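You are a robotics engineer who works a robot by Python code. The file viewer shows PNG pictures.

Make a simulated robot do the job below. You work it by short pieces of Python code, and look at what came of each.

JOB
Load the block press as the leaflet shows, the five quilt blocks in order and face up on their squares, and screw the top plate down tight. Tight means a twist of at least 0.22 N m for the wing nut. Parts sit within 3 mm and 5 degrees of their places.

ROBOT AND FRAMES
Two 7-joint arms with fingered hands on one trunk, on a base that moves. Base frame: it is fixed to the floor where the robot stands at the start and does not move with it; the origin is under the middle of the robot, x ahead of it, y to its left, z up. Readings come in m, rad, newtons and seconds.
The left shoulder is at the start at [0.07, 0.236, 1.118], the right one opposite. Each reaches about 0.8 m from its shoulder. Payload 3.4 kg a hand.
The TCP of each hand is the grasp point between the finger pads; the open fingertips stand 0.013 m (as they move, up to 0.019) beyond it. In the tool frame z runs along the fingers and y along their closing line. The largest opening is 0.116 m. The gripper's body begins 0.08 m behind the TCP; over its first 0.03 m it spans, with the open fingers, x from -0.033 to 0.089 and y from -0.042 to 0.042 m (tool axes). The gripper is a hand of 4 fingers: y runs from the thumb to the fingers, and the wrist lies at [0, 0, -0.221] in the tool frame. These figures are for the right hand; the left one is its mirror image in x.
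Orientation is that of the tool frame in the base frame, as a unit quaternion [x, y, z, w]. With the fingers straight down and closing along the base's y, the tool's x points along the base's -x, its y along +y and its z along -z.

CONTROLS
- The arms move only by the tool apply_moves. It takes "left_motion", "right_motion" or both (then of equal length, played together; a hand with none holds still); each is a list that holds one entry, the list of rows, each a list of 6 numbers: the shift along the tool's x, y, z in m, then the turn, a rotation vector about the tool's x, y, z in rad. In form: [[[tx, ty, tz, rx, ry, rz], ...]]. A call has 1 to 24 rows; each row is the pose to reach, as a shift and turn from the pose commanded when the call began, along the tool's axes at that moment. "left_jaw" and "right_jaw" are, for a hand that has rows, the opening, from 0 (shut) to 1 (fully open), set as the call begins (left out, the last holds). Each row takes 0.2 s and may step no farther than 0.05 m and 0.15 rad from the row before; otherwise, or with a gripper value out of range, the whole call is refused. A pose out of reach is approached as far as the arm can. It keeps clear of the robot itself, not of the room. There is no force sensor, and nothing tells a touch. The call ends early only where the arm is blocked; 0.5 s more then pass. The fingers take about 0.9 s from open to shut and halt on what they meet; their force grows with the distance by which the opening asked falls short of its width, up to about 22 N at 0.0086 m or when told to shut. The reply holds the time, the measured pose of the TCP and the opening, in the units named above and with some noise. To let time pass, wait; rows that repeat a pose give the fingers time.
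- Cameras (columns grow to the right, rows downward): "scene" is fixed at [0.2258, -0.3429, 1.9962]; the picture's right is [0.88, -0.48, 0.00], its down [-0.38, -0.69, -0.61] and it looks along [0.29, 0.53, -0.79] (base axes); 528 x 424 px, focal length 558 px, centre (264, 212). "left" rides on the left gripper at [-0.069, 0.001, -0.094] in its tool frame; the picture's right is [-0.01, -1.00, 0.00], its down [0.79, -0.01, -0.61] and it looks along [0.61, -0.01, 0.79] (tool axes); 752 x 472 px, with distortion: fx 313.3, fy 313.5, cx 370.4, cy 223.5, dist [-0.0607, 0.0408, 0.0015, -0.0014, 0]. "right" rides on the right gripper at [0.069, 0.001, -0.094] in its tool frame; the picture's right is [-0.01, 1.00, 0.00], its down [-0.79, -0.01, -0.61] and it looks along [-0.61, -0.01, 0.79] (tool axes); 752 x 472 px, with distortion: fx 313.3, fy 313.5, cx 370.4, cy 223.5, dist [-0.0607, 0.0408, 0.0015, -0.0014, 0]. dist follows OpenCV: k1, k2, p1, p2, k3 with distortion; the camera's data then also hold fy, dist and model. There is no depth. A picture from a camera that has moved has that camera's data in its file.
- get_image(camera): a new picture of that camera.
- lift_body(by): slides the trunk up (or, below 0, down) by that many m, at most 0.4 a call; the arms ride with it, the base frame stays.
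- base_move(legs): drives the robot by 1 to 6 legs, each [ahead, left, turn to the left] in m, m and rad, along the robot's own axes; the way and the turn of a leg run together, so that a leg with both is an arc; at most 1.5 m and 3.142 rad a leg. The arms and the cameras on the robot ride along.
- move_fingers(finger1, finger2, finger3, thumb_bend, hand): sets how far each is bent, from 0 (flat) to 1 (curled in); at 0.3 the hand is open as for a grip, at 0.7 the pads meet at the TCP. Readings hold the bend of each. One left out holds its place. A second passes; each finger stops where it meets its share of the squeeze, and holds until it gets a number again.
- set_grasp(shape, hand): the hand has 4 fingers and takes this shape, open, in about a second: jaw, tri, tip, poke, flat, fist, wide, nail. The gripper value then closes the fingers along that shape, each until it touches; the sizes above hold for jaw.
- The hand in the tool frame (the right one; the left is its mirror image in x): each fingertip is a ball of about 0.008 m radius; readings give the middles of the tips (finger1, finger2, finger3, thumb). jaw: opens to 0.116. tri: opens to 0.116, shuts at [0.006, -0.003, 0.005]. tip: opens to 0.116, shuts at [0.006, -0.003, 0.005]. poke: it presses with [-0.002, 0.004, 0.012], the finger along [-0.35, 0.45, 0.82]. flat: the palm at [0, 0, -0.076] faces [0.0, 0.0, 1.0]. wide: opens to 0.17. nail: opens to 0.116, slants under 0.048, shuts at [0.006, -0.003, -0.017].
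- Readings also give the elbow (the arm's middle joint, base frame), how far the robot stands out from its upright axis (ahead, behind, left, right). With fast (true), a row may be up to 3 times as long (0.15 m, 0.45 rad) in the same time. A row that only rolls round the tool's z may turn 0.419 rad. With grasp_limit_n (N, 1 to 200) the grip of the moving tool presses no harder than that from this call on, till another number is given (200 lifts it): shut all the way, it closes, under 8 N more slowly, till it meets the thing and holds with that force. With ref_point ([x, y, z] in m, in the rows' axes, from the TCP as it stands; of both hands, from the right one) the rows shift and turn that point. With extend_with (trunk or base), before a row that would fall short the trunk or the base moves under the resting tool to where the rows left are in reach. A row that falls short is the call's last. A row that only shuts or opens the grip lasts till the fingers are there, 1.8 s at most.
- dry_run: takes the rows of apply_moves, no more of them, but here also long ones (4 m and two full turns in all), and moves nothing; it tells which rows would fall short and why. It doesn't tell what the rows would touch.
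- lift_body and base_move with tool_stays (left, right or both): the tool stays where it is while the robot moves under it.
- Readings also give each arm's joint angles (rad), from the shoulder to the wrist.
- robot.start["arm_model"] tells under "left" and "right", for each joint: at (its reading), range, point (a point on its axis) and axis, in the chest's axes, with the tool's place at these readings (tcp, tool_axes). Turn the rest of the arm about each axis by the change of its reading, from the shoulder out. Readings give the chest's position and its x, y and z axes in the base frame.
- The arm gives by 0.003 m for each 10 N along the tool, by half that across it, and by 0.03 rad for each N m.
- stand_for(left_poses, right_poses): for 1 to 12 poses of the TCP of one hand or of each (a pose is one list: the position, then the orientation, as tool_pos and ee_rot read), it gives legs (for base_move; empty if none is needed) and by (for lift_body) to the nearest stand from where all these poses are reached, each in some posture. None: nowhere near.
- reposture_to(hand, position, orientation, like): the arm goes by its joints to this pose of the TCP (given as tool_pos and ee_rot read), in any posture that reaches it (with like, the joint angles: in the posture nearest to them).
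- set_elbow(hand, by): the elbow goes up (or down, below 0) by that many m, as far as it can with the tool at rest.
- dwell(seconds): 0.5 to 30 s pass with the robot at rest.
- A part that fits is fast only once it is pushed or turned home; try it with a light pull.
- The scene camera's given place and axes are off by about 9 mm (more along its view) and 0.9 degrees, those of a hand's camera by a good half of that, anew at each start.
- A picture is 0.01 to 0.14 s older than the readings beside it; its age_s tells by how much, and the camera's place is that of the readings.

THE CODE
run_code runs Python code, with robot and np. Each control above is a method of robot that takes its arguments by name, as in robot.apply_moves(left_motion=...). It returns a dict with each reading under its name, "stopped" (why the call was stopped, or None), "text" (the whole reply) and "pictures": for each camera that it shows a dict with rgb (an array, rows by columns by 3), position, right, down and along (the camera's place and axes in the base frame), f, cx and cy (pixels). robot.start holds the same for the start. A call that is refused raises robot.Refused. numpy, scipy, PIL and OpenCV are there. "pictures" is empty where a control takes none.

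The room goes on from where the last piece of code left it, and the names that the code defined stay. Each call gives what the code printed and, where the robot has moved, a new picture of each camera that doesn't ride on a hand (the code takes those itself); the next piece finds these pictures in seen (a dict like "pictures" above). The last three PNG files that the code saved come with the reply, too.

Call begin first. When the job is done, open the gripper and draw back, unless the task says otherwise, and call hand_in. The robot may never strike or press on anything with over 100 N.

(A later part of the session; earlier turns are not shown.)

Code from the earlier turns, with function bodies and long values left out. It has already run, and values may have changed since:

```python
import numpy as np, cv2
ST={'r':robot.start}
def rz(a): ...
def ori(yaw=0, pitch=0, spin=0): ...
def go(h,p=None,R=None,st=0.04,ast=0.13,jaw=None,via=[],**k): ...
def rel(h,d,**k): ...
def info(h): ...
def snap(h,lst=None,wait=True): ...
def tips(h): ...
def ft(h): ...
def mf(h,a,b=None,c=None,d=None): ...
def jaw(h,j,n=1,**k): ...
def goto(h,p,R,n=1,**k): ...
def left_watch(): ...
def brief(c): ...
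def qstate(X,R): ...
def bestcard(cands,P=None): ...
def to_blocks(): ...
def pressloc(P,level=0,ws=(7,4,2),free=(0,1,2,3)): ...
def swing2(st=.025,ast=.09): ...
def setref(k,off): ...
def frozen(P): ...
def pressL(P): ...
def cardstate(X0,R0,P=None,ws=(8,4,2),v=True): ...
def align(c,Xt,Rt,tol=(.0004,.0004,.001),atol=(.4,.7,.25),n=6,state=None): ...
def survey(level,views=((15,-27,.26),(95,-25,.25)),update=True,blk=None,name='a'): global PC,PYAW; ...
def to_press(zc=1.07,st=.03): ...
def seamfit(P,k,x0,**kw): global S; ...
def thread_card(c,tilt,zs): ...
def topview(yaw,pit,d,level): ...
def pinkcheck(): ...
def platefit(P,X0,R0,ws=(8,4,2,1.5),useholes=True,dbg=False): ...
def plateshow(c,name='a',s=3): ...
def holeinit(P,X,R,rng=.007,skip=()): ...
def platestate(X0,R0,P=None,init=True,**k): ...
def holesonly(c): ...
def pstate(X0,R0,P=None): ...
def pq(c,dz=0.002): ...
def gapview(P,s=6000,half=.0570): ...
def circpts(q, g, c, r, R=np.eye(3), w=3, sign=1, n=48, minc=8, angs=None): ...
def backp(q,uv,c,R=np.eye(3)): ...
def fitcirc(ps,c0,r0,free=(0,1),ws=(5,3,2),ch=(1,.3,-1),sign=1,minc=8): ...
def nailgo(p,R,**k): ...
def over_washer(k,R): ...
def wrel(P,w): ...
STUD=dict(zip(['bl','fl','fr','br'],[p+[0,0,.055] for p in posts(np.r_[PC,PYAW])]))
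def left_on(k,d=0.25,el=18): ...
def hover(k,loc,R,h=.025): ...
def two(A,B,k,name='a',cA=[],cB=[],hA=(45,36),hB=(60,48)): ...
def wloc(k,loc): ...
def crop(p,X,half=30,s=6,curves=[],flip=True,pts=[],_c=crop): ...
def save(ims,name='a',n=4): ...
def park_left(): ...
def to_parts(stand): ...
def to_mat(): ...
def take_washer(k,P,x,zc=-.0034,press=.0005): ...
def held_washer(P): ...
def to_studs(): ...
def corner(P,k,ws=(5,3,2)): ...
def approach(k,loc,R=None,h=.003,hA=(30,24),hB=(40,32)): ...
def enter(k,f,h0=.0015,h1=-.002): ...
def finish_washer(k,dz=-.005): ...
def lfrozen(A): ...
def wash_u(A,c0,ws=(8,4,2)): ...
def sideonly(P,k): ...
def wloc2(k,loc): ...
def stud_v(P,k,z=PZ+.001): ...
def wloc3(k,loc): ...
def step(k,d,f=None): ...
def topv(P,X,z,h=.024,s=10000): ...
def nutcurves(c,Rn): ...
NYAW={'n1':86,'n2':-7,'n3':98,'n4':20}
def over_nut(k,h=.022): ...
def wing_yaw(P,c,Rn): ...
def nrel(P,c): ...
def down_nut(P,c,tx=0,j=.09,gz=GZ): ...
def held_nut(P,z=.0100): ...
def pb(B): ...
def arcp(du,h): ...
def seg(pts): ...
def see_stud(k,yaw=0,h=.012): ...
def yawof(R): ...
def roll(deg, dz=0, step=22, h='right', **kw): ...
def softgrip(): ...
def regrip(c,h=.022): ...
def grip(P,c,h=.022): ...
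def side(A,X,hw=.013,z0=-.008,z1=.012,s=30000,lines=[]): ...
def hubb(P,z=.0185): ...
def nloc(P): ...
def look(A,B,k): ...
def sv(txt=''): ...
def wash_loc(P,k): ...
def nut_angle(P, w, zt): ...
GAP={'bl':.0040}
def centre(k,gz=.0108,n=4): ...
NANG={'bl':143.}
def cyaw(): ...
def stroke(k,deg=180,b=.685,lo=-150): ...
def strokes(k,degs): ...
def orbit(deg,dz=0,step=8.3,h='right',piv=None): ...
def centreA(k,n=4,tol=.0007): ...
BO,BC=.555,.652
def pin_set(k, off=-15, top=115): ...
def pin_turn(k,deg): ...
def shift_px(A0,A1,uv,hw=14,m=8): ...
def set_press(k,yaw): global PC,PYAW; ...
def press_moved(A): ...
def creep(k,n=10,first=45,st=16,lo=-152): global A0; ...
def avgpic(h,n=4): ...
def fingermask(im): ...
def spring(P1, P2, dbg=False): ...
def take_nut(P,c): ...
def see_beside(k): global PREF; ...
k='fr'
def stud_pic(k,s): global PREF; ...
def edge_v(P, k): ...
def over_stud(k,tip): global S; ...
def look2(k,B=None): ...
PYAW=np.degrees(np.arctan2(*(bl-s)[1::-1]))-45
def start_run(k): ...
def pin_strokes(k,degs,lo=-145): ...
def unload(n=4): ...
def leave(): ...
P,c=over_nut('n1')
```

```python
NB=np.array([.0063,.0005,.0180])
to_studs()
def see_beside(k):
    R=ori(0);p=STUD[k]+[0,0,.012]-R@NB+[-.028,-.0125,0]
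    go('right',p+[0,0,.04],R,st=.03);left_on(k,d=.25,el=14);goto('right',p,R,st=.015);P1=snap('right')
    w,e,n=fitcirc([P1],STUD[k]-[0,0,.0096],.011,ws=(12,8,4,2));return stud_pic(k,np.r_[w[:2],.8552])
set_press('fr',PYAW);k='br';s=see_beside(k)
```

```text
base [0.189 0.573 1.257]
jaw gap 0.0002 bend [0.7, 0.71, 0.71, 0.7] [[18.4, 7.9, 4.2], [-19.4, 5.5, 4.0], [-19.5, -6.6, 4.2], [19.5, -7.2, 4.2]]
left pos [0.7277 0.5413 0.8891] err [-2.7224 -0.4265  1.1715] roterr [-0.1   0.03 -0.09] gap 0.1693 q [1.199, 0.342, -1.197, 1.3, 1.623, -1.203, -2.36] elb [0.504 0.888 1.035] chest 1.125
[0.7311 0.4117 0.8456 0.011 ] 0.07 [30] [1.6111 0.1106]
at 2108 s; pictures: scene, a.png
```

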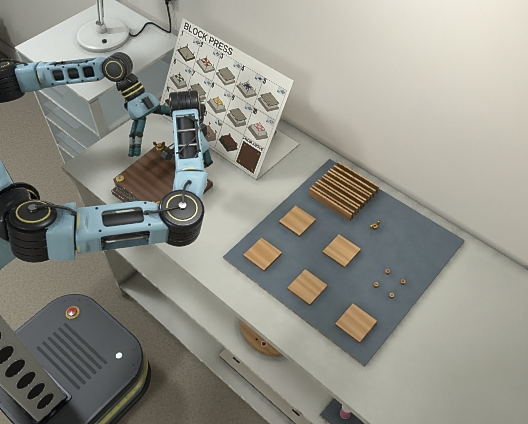

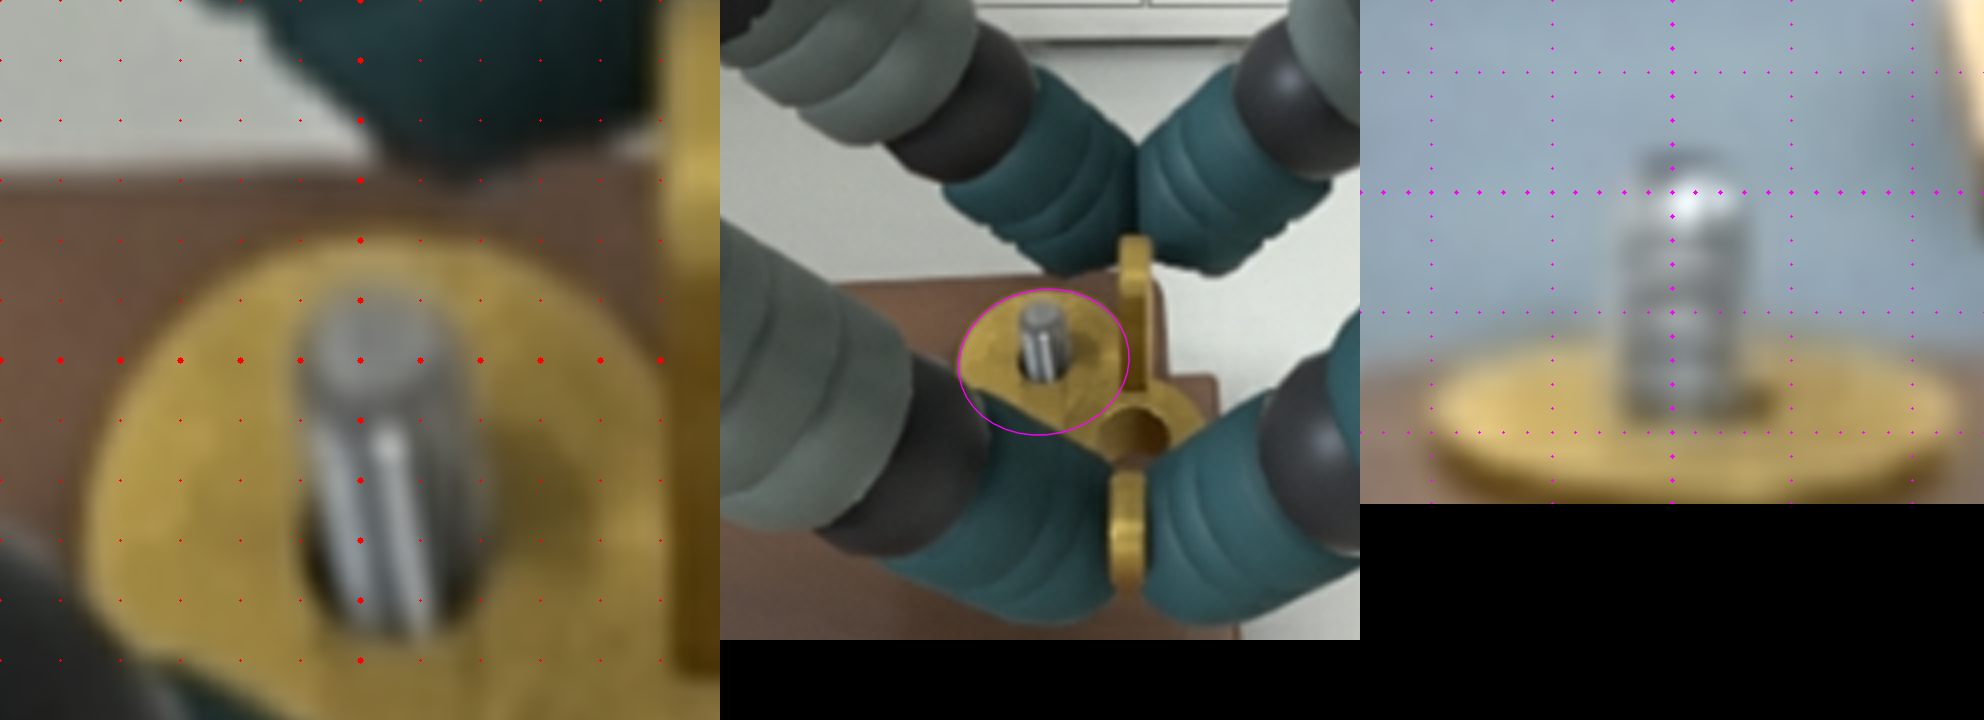

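```python
A,B=over_stud(k,(.5,-.4))
```

```text
servo 3 [ 0.26 -0.96  0.22]
pos [-0.26  0.96  2.78] edge now/ref -14.19999999999998 -15.599999999999971
at 2115 s; pictures: scene, a.png
```

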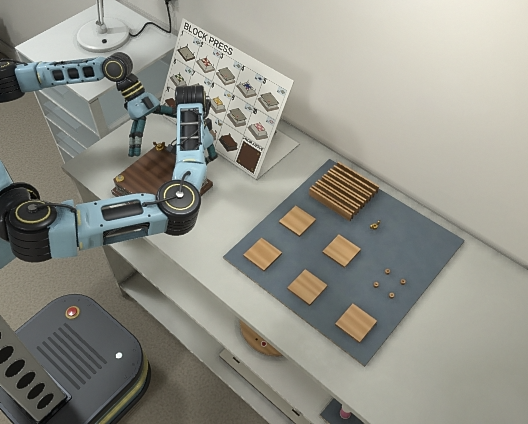

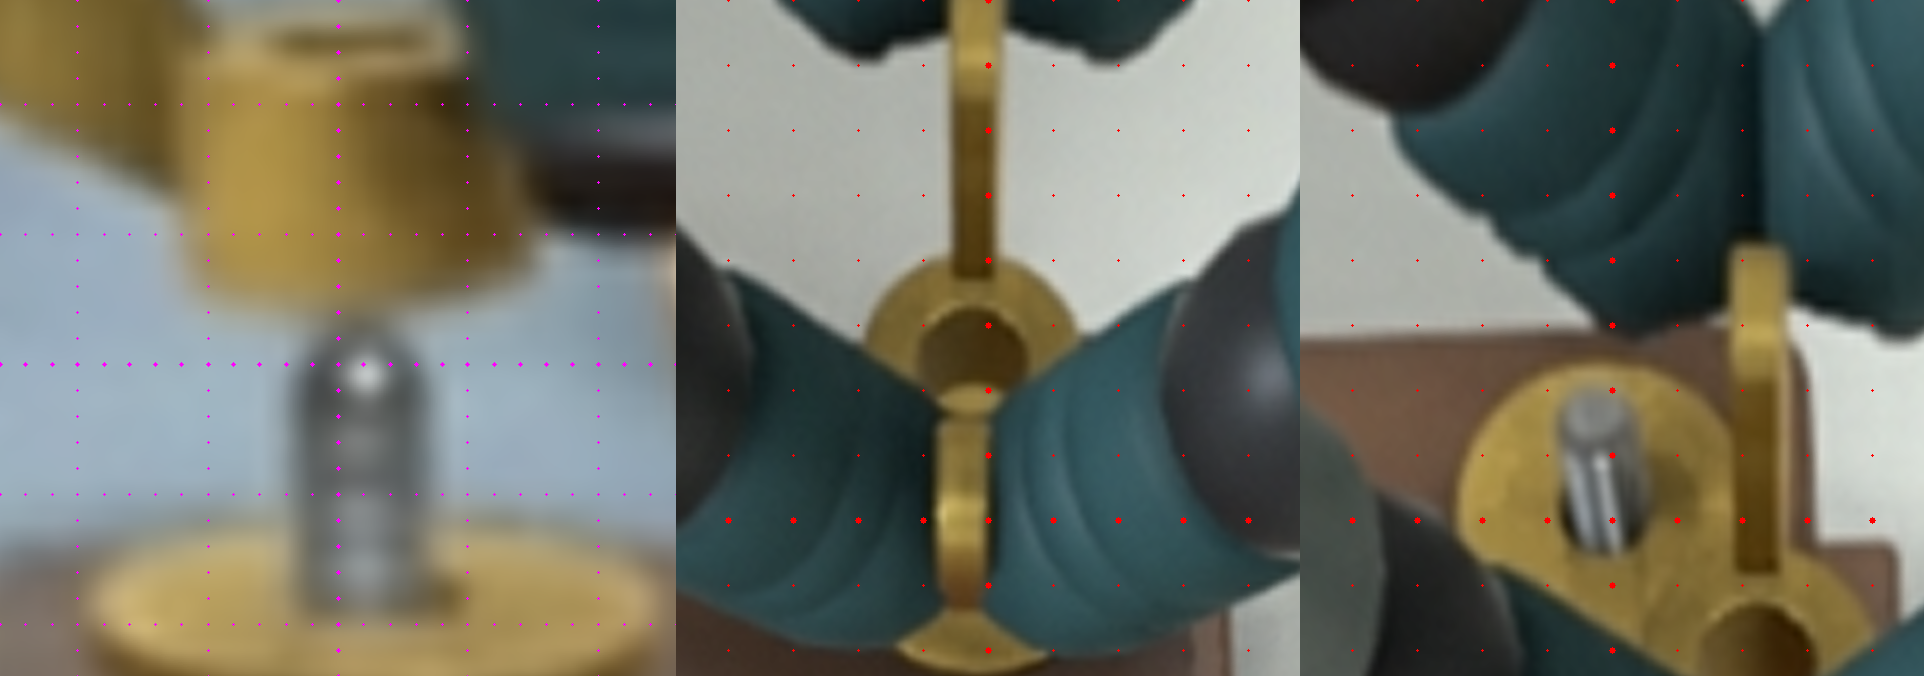

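```python
ims=[]
rel('right',(0,-.0005,-.0015),check=False);sv()
rel('right',(0,0,-.0017),check=False);sv()
rel('right',(0,0,-.0015),check=False);A,B=sv()
ims.append(crop(B,hubb(B,.016),(45,45),5));save(ims)
```

```text
pos [0.96 0.41 1.53] cmd z 1.53 yaw -0.5
 pos [-1.57 -0.72 -0.45] cmd z -0.17 yaw -0.5
 pos [-0.06 -0.07 -2.44] cmd z -1.67 yaw -0.4
at 2118 s; pictures: scene, a.png
```

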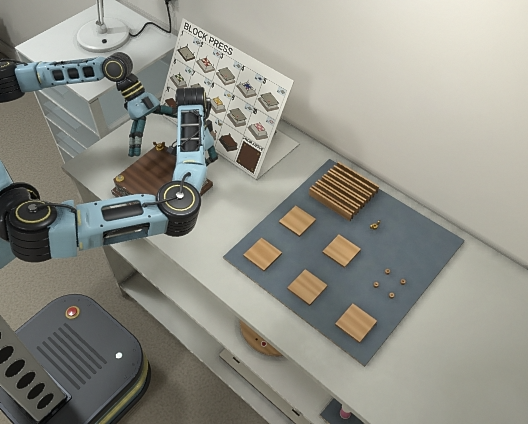

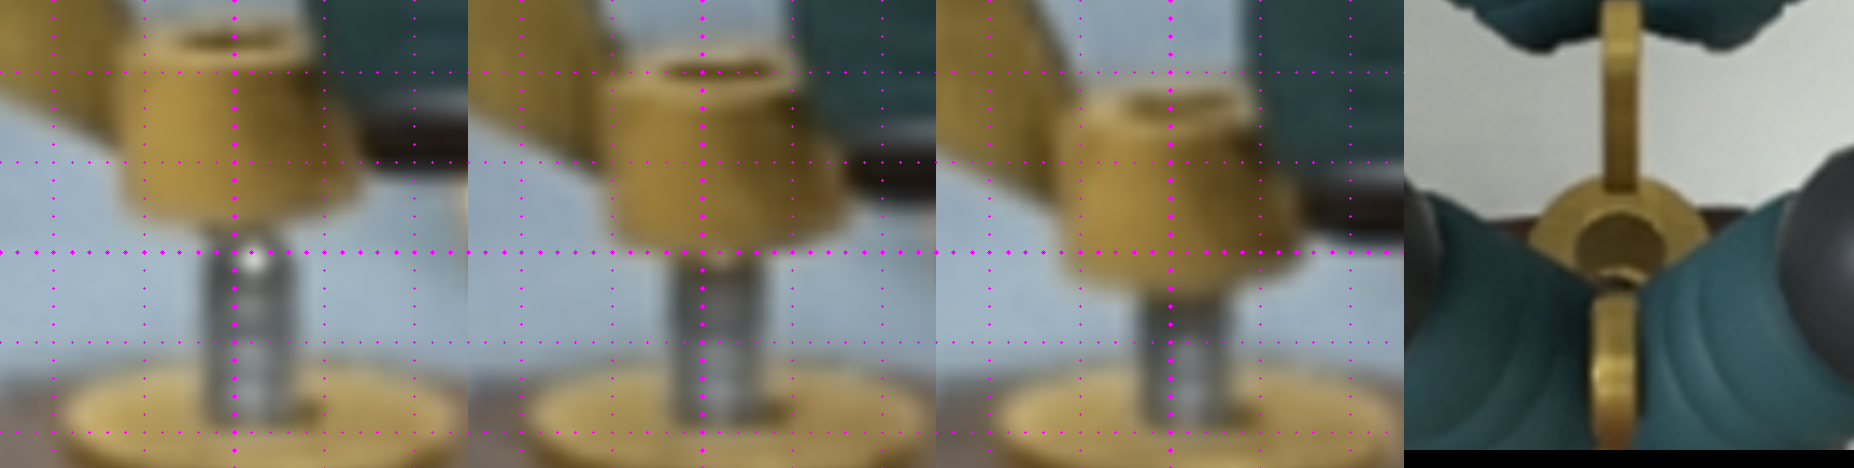

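```python
ims=[]
rel('right',(0,0,-.0014),check=False);sv()
rel('right',(0,0,-.0011),check=False);sv()
rel('right',(0,0,-.0009),check=False);A,B=sv();ft('right')
ims.append(crop(B,hubb(B,.012),(45,45),5));save(ims)
```

```text
pos [-1.41 -0.24 -2.93] cmd z -3.07 yaw -0.4
 pos [-0.16  0.08 -3.79] cmd z -4.17 yaw -0.4
 pos [-0.35 -0.13 -5.56] cmd z -5.07 yaw -0.6
jaw gap 0.0002 bend [0.7, 0.71, 0.71, 0.7] [[19.5, 8.4, 3.3], [-19.4, 5.5, 4.0], [-19.5, -6.6, 4.2], [19.5, -7.2, 4.2]]
at 2121 s; pictures: scene, a.png
```

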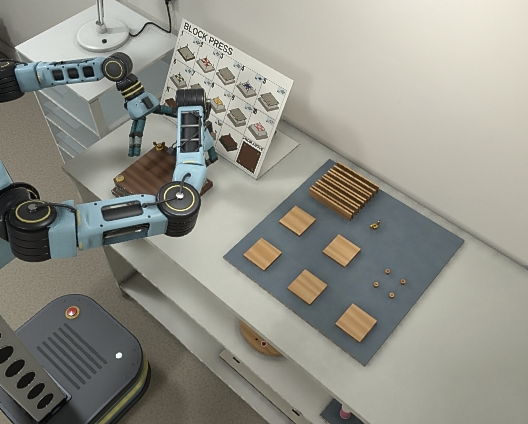

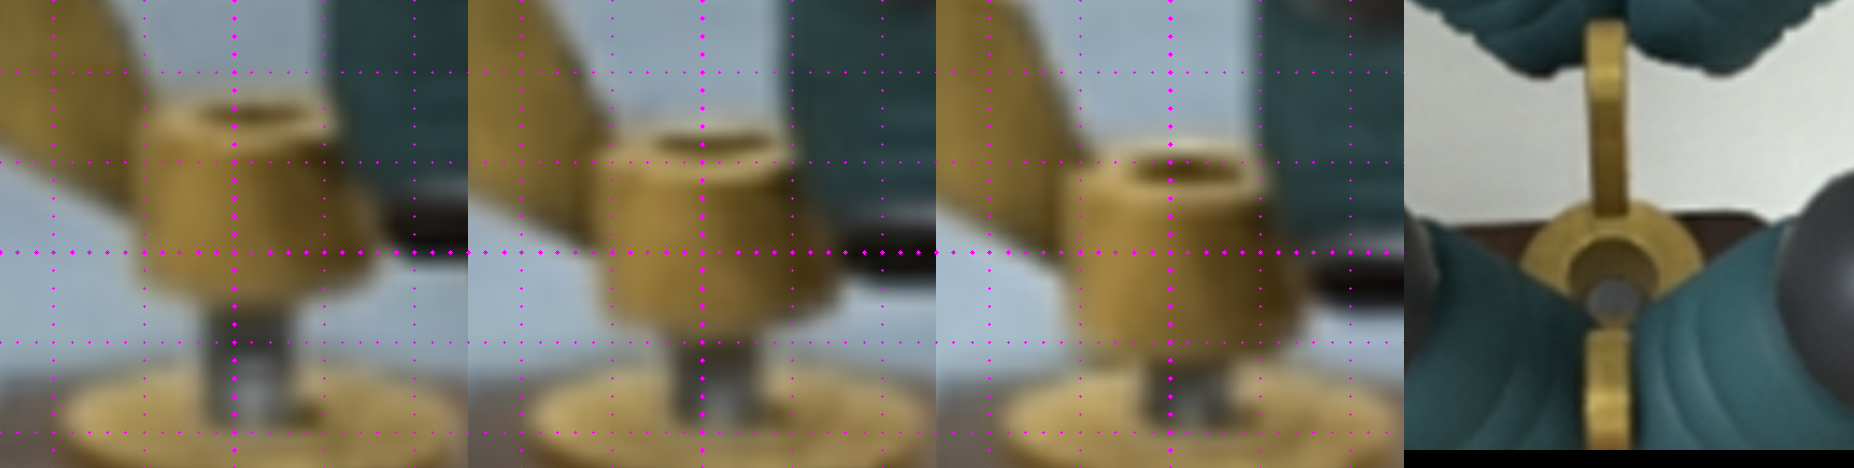

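```python
start_run(k);GAP[k]=.0048;pin_strokes(k,[205]*5);info('right')
```

```text
set: stud [730.  411.6] d [ 0.4 -0.1 -0.6] yaw -25 da 26 slip 0
  turn 120 nut -90 lag 55.1 yaw err -0.1 pos err [0.4 0.1 0.8] f1 [18.6 15.9  5.3] th [ 19.2 -15.    5.2] gap 4.55
set: stud [730.9 412.3] d [-0.3 -0.6 -0.6] yaw 66 da 24 slip 1
  turn 205 nut -176 lag 54.3 yaw err -0.34 pos err [-0.3  1.  -0.4] f1 [18.8 15.1  6. ] th [ 18.7 -15.9   5.2] gap 4.06
set: stud [729.7 410.8] d [ 0.5 -0.1  0.2] yaw 71 da 25 slip 1
  turn 205 nut -177 lag 53.0 yaw err -0.19 pos err [ 0.8 -0.6  0.2] f1 [18.6 14.   5.1] th [ 18.6 -13.3   2.7] gap 3.58
set: stud [729.5 411.8] d [ 0.2 -0.6  0. ] yaw 75 da 25 slip 1
  turn 205 nut -195 lag 35.0 yaw err -0.23 pos err [0.6 0.5 0.4] f1 [18.6 10.9  2.5] th [ 22.9 -12.    7.8] gap 3.04
set: stud [729.8 411.7] d [-0.3 -0.   0.5] yaw 65 da 23 slip 4
  turn 205 nut -179 lag 50.7 yaw err -0.15 pos err [ 0.3 -1.4  0.3] f1 [18.9 12.5  4. ] th [ 19.6 -16.4   4.5] gap 2.55
right pos [0.7171 0.3975 0.8673] err [ 1.2899 -1.8026  0.3208] roterr [-0.47  0.04 -0.17] gap 0.0125 q [1.171, 0.649, -1.115, 1.536, 1.236, -1.758, 1.689] elb [0.486 0.201 1.044] chest 1.123
at 2200 s; pictures: scene, a.png
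```

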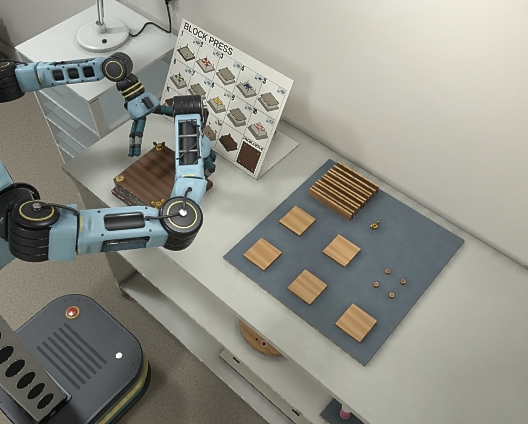

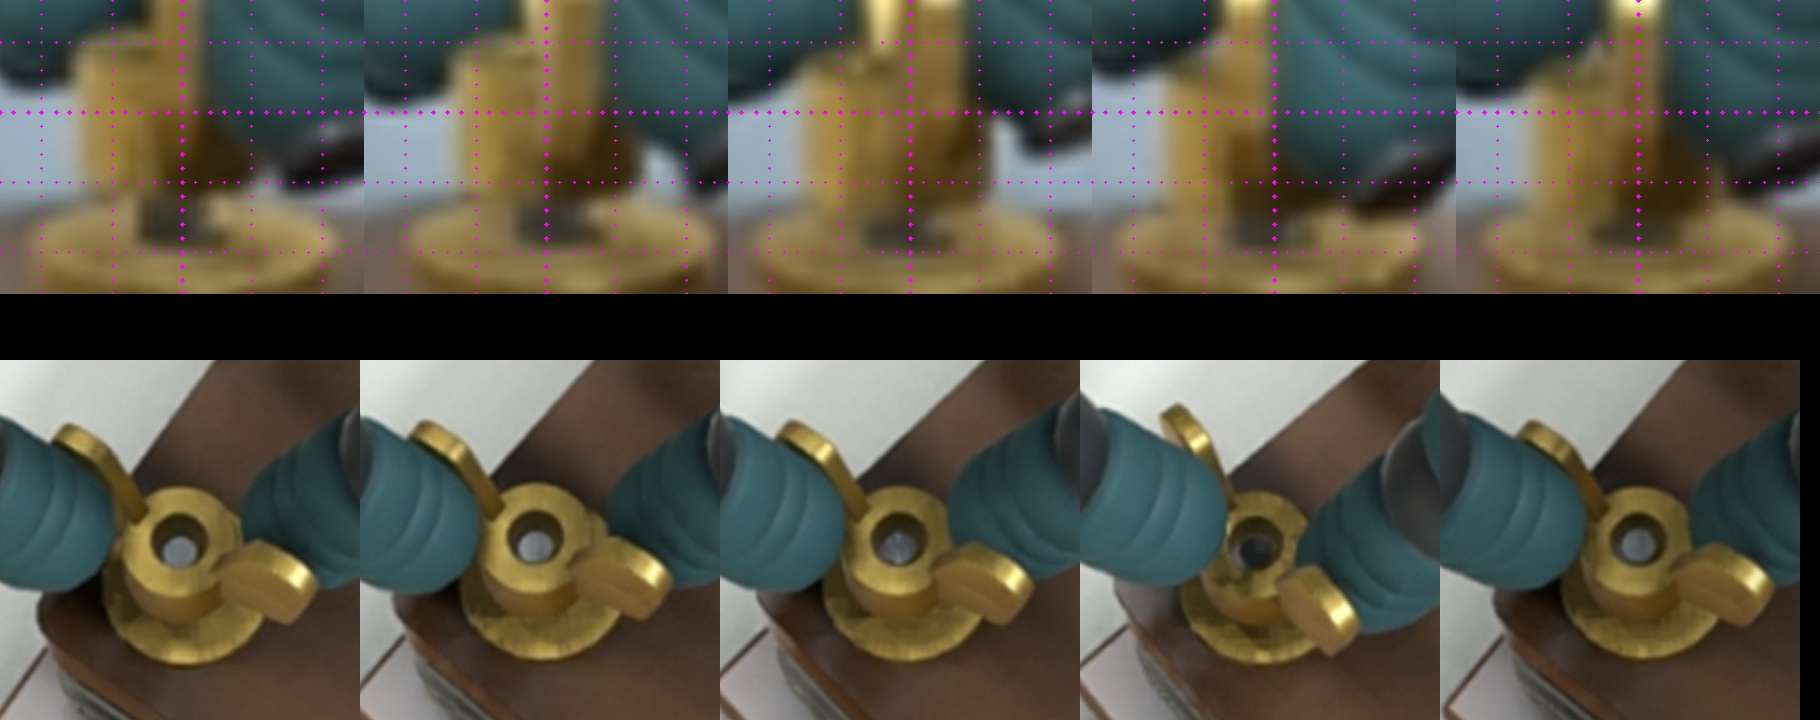

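```python
JC=.115
def pin_set(k,off=-25,top=110):
    jaw('right',.365);P,c,d,da=centreA(k,n=2,tol=.002);a=cyaw()+da
    slip=(a-NANG[k]+90)%180-90;NANG[k]+=slip;GAP[k]+=.001*slip/360
    s=(a+off-(top-180))%180+(top-180)
    if abs(s-cyaw())>3: orbit(s-cyaw())
    P,c,d,da=centreA(k)
    if abs(da+off)>14: raise RuntimeError('wings not aligned %s'%da)
    jaw('right',JC);print('set: stud',(c[:2]*1000).round(1),'d',(d*1000).round(1),'yaw',round(cyaw()),'da',round(da),'slip',round(slip),'tips',(tips('right')[[0,3]]*1000).round(1).tolist());return P
pin_strokes(k,[205]*4);info('right')
```

```text
set: stud [730.6 412. ] d [-0.5 -0.5 -0.7] yaw 68 da 25 slip 3 tips [[18.6, 8.0, 1.2], [18.4, -10.9, 2.0]]
  turn 205 nut -175 lag 55.0 yaw err -0.06 pos err [ 0.3 -1.5  0.5] f1 [18.6 15.   4.5] th [ 19.2 -14.2   5.5] gap 2.07
set: stud [730.1 412.2] d [ 0.3 -0.3 -0.7] yaw 74 da 24 slip 1 tips [[19.2, 7.4, 1.6], [18.1, -8.8, 3.8]]
  turn 205 nut -175 lag 55.2 yaw err -0.25 pos err [-0.2  0.   0.4] f1 [18.8 15.2  4.5] th [ 19.2 -13.5   5.1] gap 1.59
set: stud [729.8 412. ] d [-0.7  0.5  0.8] yaw 80 da 25 slip 1 tips [[19.1, 15.6, 5.2], [19.7, -15.3, 4.8]]
  turn 205 nut -176 lag 54.1 yaw err -0.33 pos err [-0.2 -1.4  0.8] f1 [19.1 15.6  5.2] th [ 18.3 -14.2   4.9] gap 1.1
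set: stud [729.4 411.9] d [-0.1 -0.1  0.2] yaw 85 da 25 slip 1 tips [[19.6, 9.7, 1.8], [18.7, -10.7, 3.1]]
  turn 205 nut -175 lag 54.9 yaw err -0.23 pos err [-0.3 -1.2 -1. ] f1 [19.4 15.1  3.9] th [ 18.  -15.3   4.5] gap 0.62
right pos [0.7216 0.3945 0.8643] err [-0.0471 -1.6362 -0.5769] roterr [-0.29  0.14 -0.17] gap 0.0134 q [1.243, 0.668, -1.201, 1.517, 1.297, -1.717, 1.325] elb [0.489 0.196 1.054] chest 1.115
at 2270 s; pictures: scene, a.png
```

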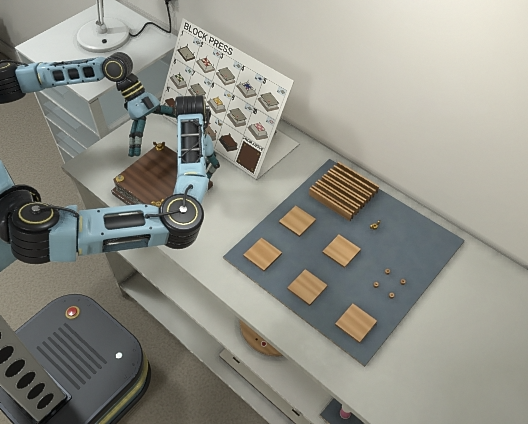

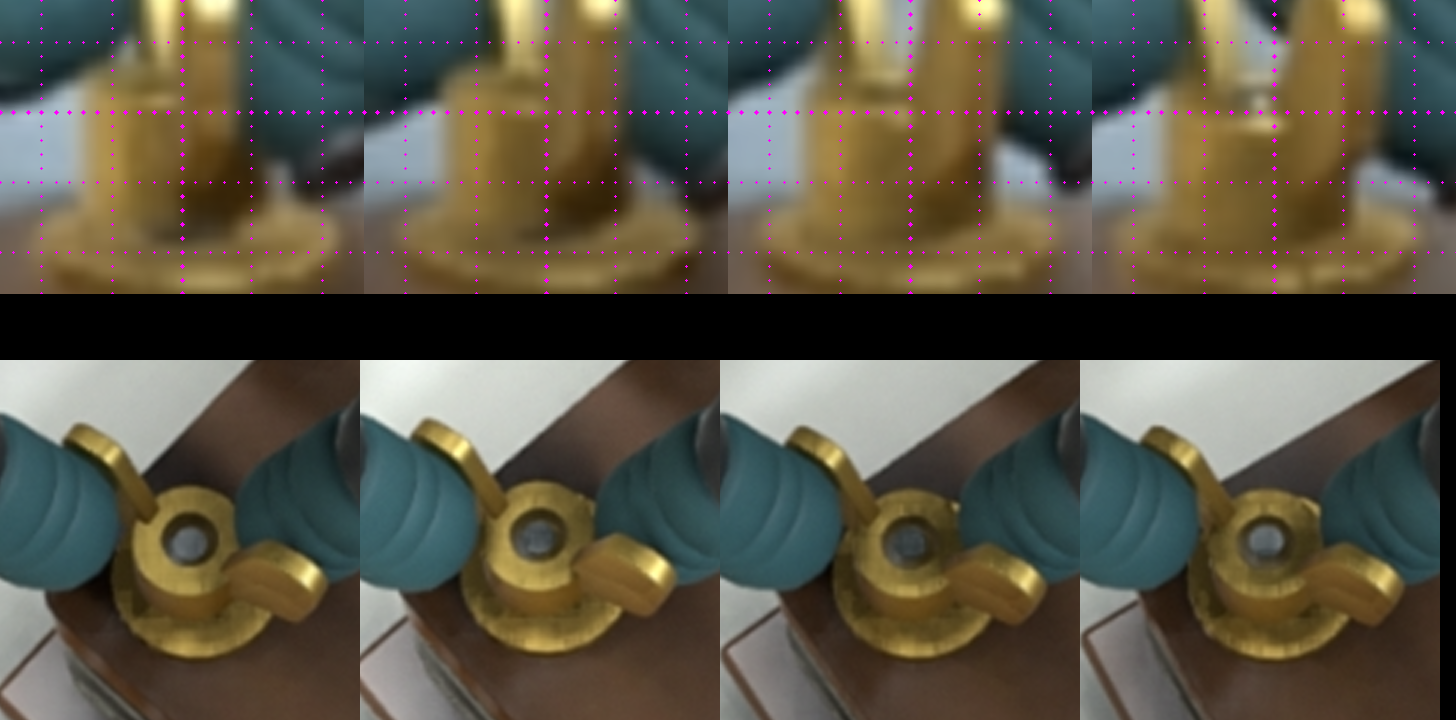

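```python
PGZ=.0105;JC=.122
pin_strokes(k,[205]);
def unload(n=4):
    L1=avgpic('right',n);q1=np.array(ST['r']['right_joint angles']);jaw('right',.365);L2=avgpic('right',n);q2=np.array(ST['r']['right_joint angles'])
    dy=(L1['yaw']-L2['yaw']+180)%360-180;print('spring-back %.3f deg = %.3f Nm'%(dy,np.radians(dy)/.03),'dq',((q2-q1)*1000).round(0),'dp',((L2['tool'][0]-L1['tool'][0])*1000).round(1));return L1,L2
L1,L2=unload()
```

```text
set: stud [730.1 411.8] d [0.1 0.2 0.8] yaw 91 da 24 slip 1 tips [[19.2, 15.2, 4.7], [18.1, -15.6, 4.6]]
  turn 205 nut -175 lag 54.7 yaw err 0.04 pos err [-0.1 -0.8 -0.1] f1 [18.4 14.6  5.1] th [ 18.7 -15.2   4.4] gap 0.14
spring-back 0.065 deg = 0.038 Nm dq [ 0.  0.  0.  1.  1. -2.  2.] dp [0.5 0.7 0.3]
at 2295 s; pictures: scene, a.png
```

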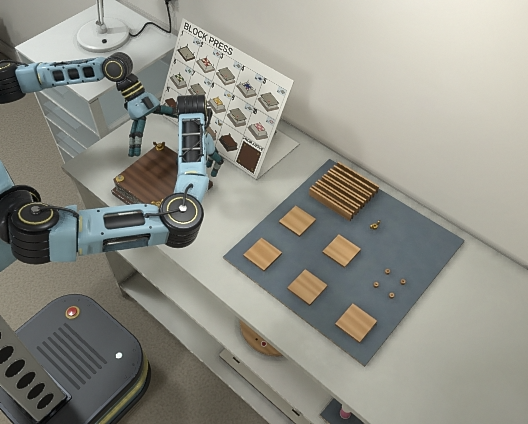

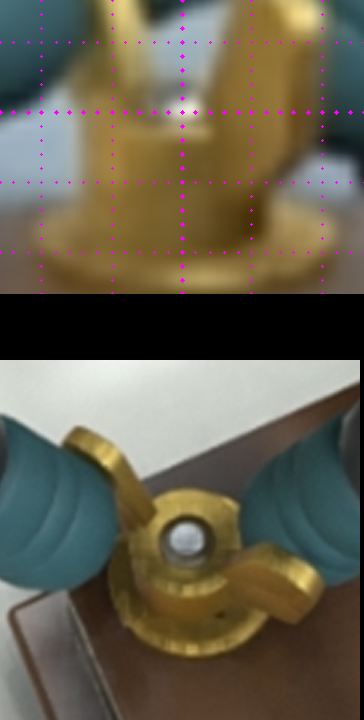

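```python
leave();to_parts((0.20,-0.10,60))
NYAW['n2']=-7
P,c=over_nut('n2');nrel(P,c)
save([crop(P,c+[0,0,.004],(130,110),4,nutcurves(c,rz(NYAW['n2'])))])
```

```text
base [ 0.21  -0.092 61.245]
right pos [ 0.8801 -0.0996  0.9175] err [ 0.1043  0.3787 -2.5   ] roterr [0.15 0.21 0.15] gap 0.0149 q [1.15, 1.868, -1.215, 1.655, 1.688, -1.511, -0.7] elb [ 0.66  -0.314  1.15 ] chest 1.122
[ 0.9318 -0.0375  0.795   0.003 ] 0.3 [48] [ 0.9316 -0.0379  0.795   0.0071] 0.06 [42]
right pos [ 0.9311 -0.037   0.829 ] err [-0.0051  0.0259  0.8   ] roterr [ 0.   -0.   -0.26] gap 0.0149 q [1.033, 1.501, -1.22, 1.269, 1.59, -1.381, -0.618] elb [ 0.705 -0.239  1.107] chest 1.122
  hub in tool [-1.41 -1.06 33.17] by size [-1.25 -1.07 32.87] 0.05 [42] wing yaw [-6.66 -0.29] cmd-meas z 0.0
at 2320 s; pictures: scene, a.png
```

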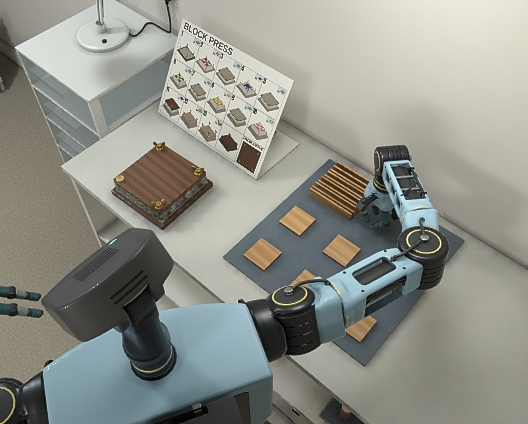

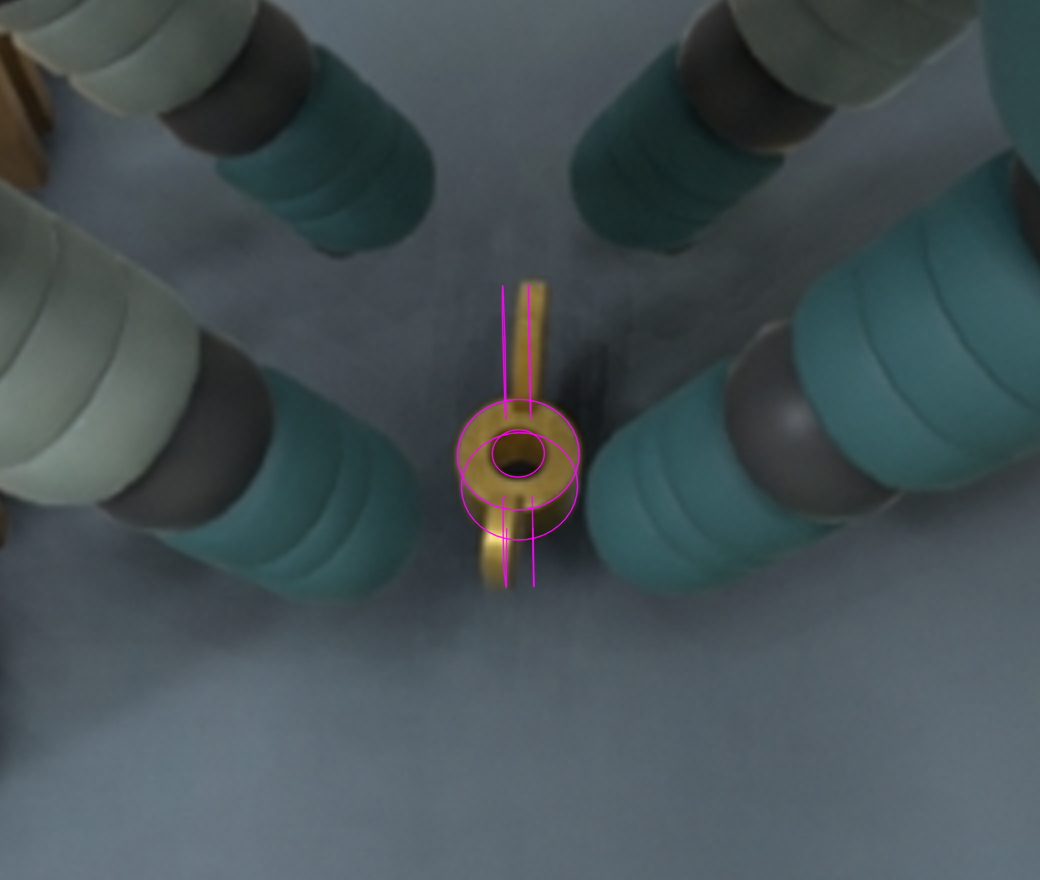

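```python
P2=take_nut(P,c)
```

```text
hub in tool [-1.41 -1.06 33.17] by size [-1.25 -1.07 32.87] 0.05 [42] wing yaw [-6.66 -0.29] cmd-meas z 0.0
  hub in tool [ 7.01 -0.22 15.55] by size [ 6.78 -0.21 15.98] 0.05 [37] wing yaw [-0.94 -0.06] cmd-meas z -0.1
  hub in tool [ 5.37  0.34 11.84] by size [ 5.79  0.32 11.09] 0.05 [42] wing yaw [-1.98  0.16] cmd-meas z -0.3
  hub in tool [ 5.38  0.32 11.89] by size [ 5.78  0.3  11.18] 0.04 [42] wing yaw [-1.93  0.17] cmd-meas z -0.6
  hub in tool [ 5.37  0.32 11.89] by size [ 5.79  0.3  11.14] 0.04 [41] wing yaw [-1.91  0.17] cmd-meas z -0.9
  hub in tool [ 6.61 -0.45 11.22] by size [ 6.37 -0.44 11.68] 0.06 [41] wing yaw [-0.45 -0.16] cmd-meas z -0.5
jaw gap 0.0105 bend [0.66, 0.67, 0.67, 0.66] [[18.7, 12.3, 4.7], [-19.0, 12.6, 3.5], [-19.2, -12.4, 5.5], [19.3, -13.2, 4.0]]
jaw gap 0.0 bend [0.7, 0.71, 0.72, 0.7] [[18.8, 7.3, 5.6], [-19.1, 7.5, 3.6], [-19.2, -5.3, 4.0], [18.0, -7.3, 4.1]]
  hub in tool [ 6.76  0.51 11.22] by size [8.26 0.42 8.79] 0.03 [20] wing yaw [0.28 0.12] cmd-meas z -0.5
jaw gap 0.0 bend [0.7, 0.71, 0.72, 0.7] [[18.8, 7.3, 5.6], [-19.1, 7.5, 3.6], [-19.2, -5.3, 4.0], [18.0, -7.3, 4.1]]
  hub in tool [ 7.1   0.44 10.89] by size [ 4.39  0.62 15.32] 0.06 [16] wing yaw [0.25 0.17] cmd-meas z -0.1
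at 2330 s; pictures: scene, a.png
```

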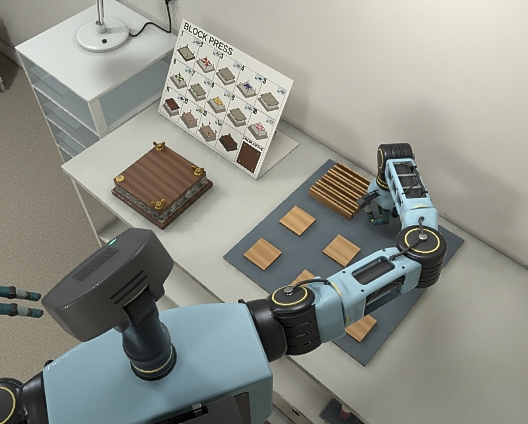

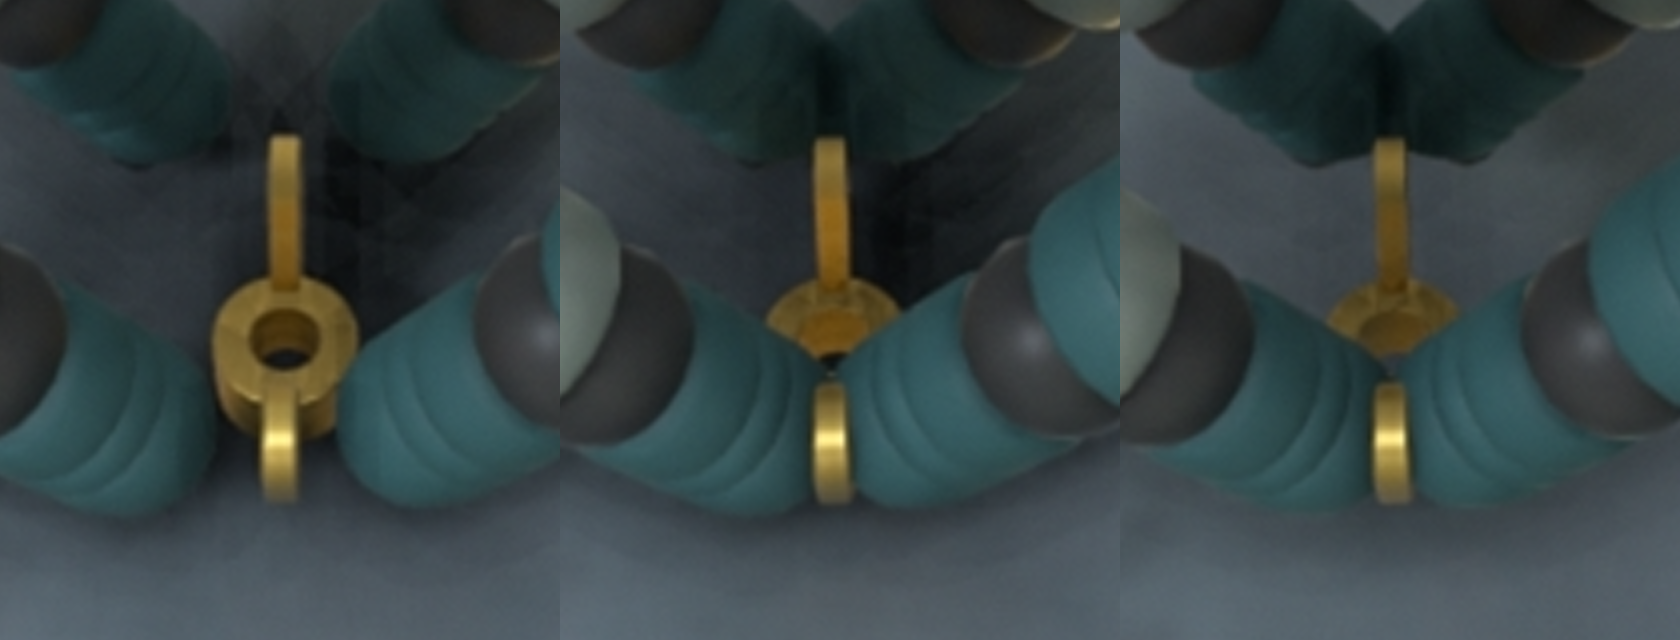

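```python
NB=np.array([.0072,.0005,.0195])
to_studs()
k='fl';s=see_beside(k)
```

```text
base [ 0.202  0.571 -1.379]
jaw gap 0.0 bend [0.7, 0.71, 0.72, 0.7] [[18.8, 7.3, 5.6], [-19.1, 7.5, 3.6], [-19.2, -5.3, 4.0], [18.6, -5.7, 3.3]]
left pos [0.5726 0.6855 0.8906] err [-1.6722  0.2585  2.6715] roterr [0.13 0.02 0.26] gap 0.1693 q [1.147, 1.292, -1.339, 2.271, 1.785, -0.969, -2.288] elb [0.382 1.062 1.092] chest 1.126
[0.5735 0.5537 0.8456 0.011 ] 0.09 [24] [ 0.1823 -1.465 ]
at 2352 s; pictures: scene, a.png
```

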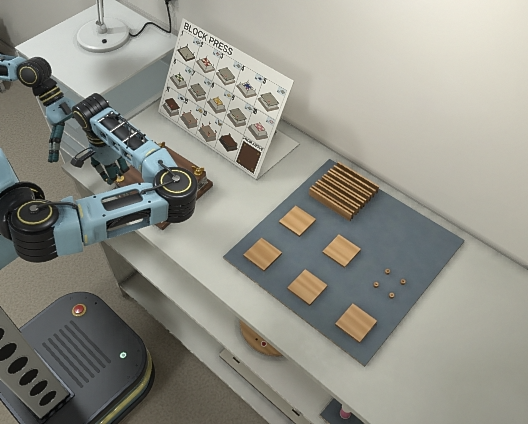

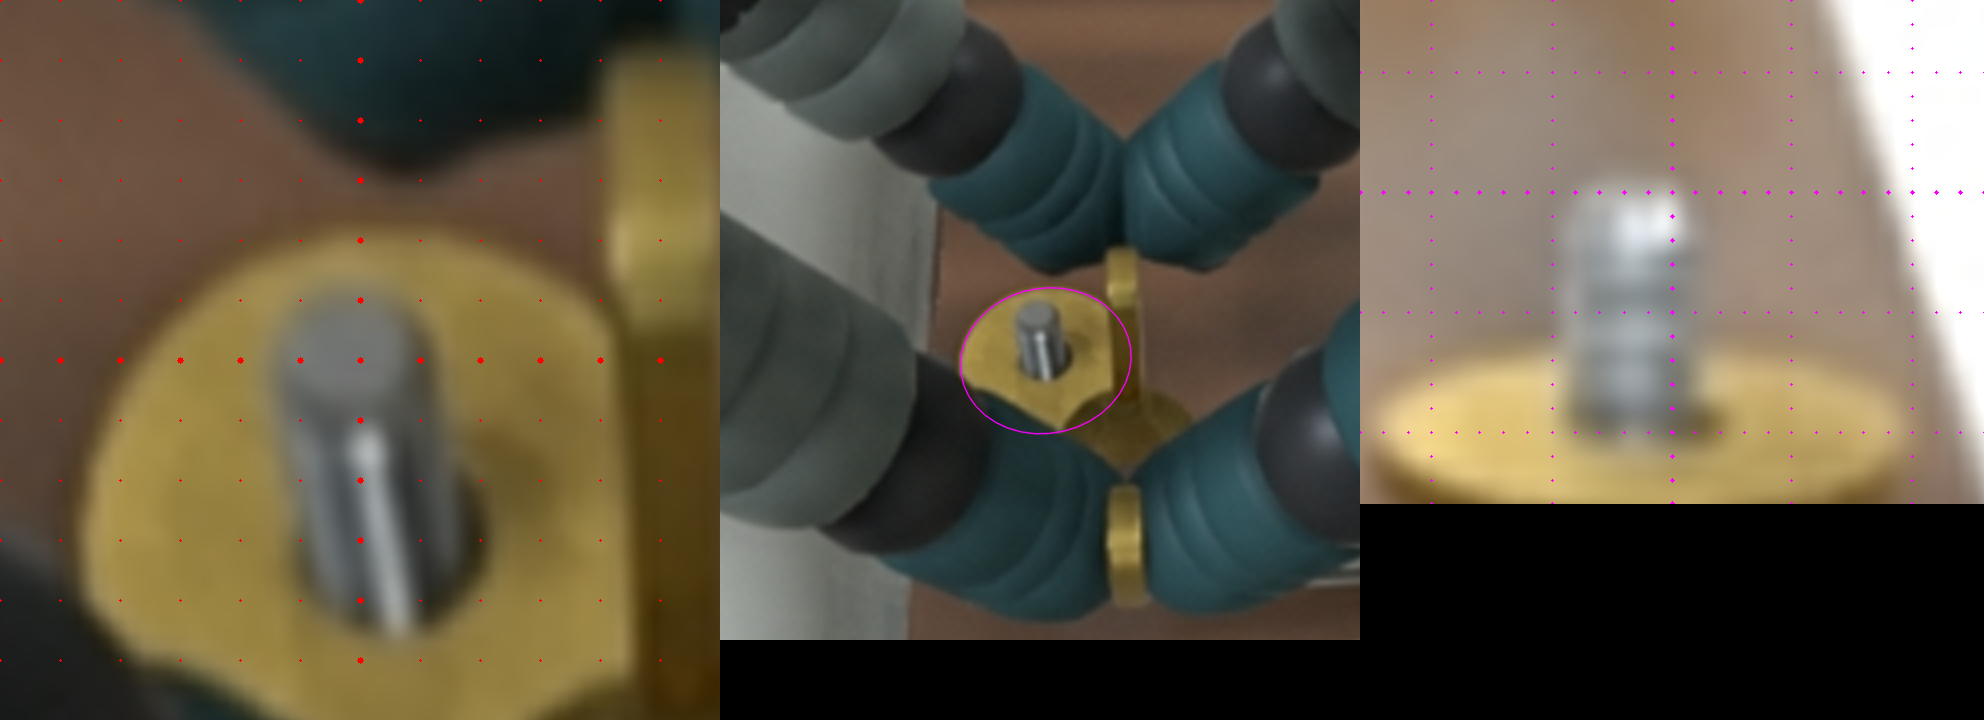

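```python
A,B=over_stud(k,(.4,.3))
```

```text
servo 0 [-0.55 -0.14  0.68]
pos [0.55 0.14 2.32] edge now/ref 18.499999999999954 15.69999999999997
at 2355 s; pictures: scene, a.png
```

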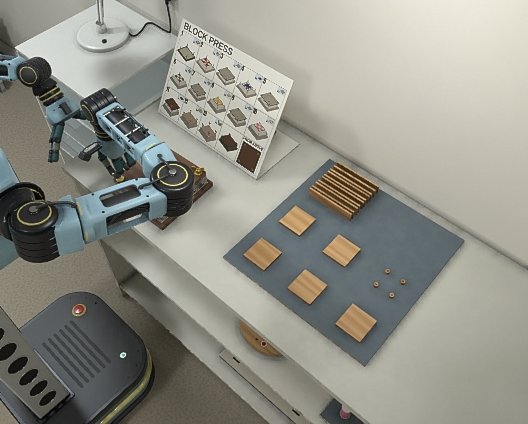

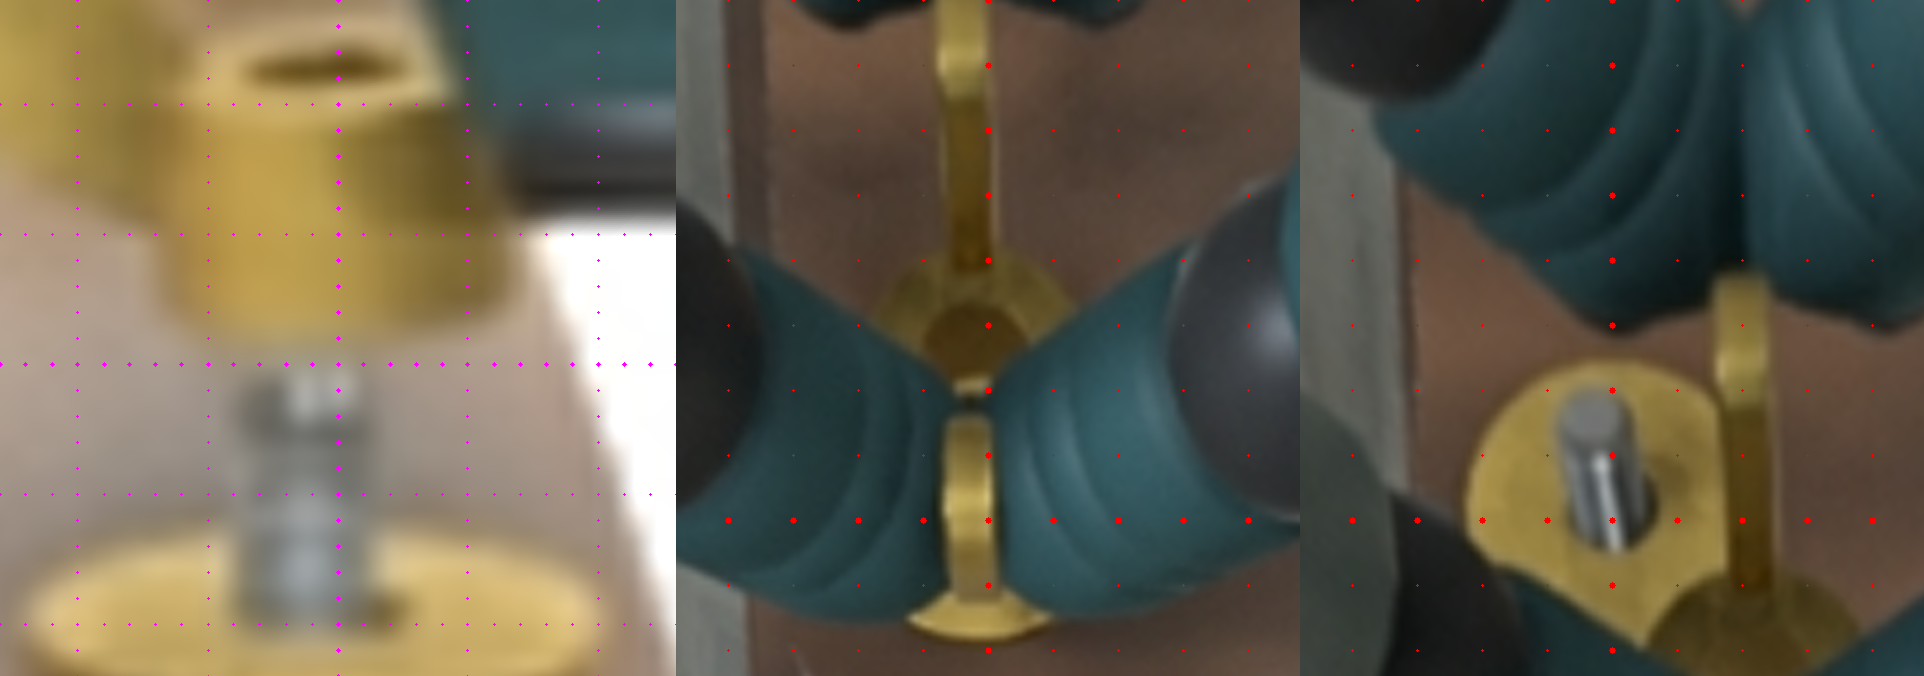

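```python
ims=[]
rel('right',(.0009,0,-.0008),check=False);sv()
rel('right',(0,0,-.0015),check=False);A,B=sv()
ims.append(crop(B,hubb(B,.02),(45,45),5));save(ims)
```

```text
pos [0.77 1.66 2.17] cmd z 2.2 yaw -0.1
 pos [1.14 1.35 1.2 ] cmd z 0.7 yaw -0.0
at 2357 s; pictures: scene, a.png
```

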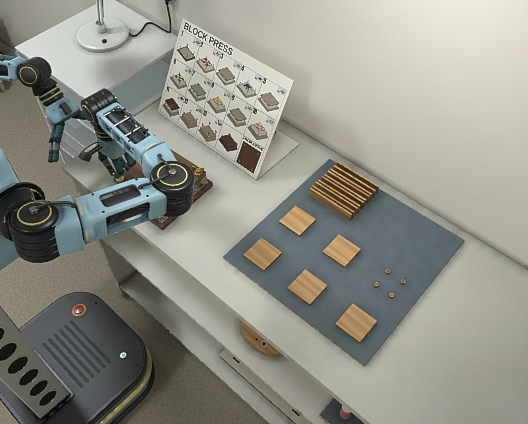

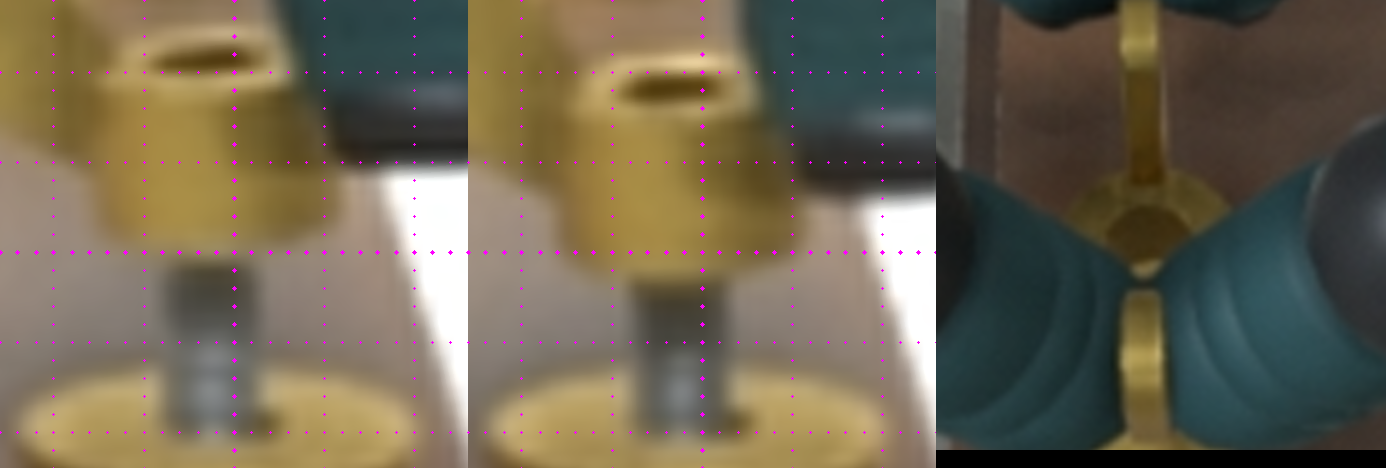

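```python
rel('right',(0,-.0009,-.0003),check=False);A,B=look2(k)
```

```text
pos [ 0.19 -0.11  1.1 ] edge now/ref 18.299999999999955 15.69999999999997
at 2358 s; pictures: scene, a.png
```

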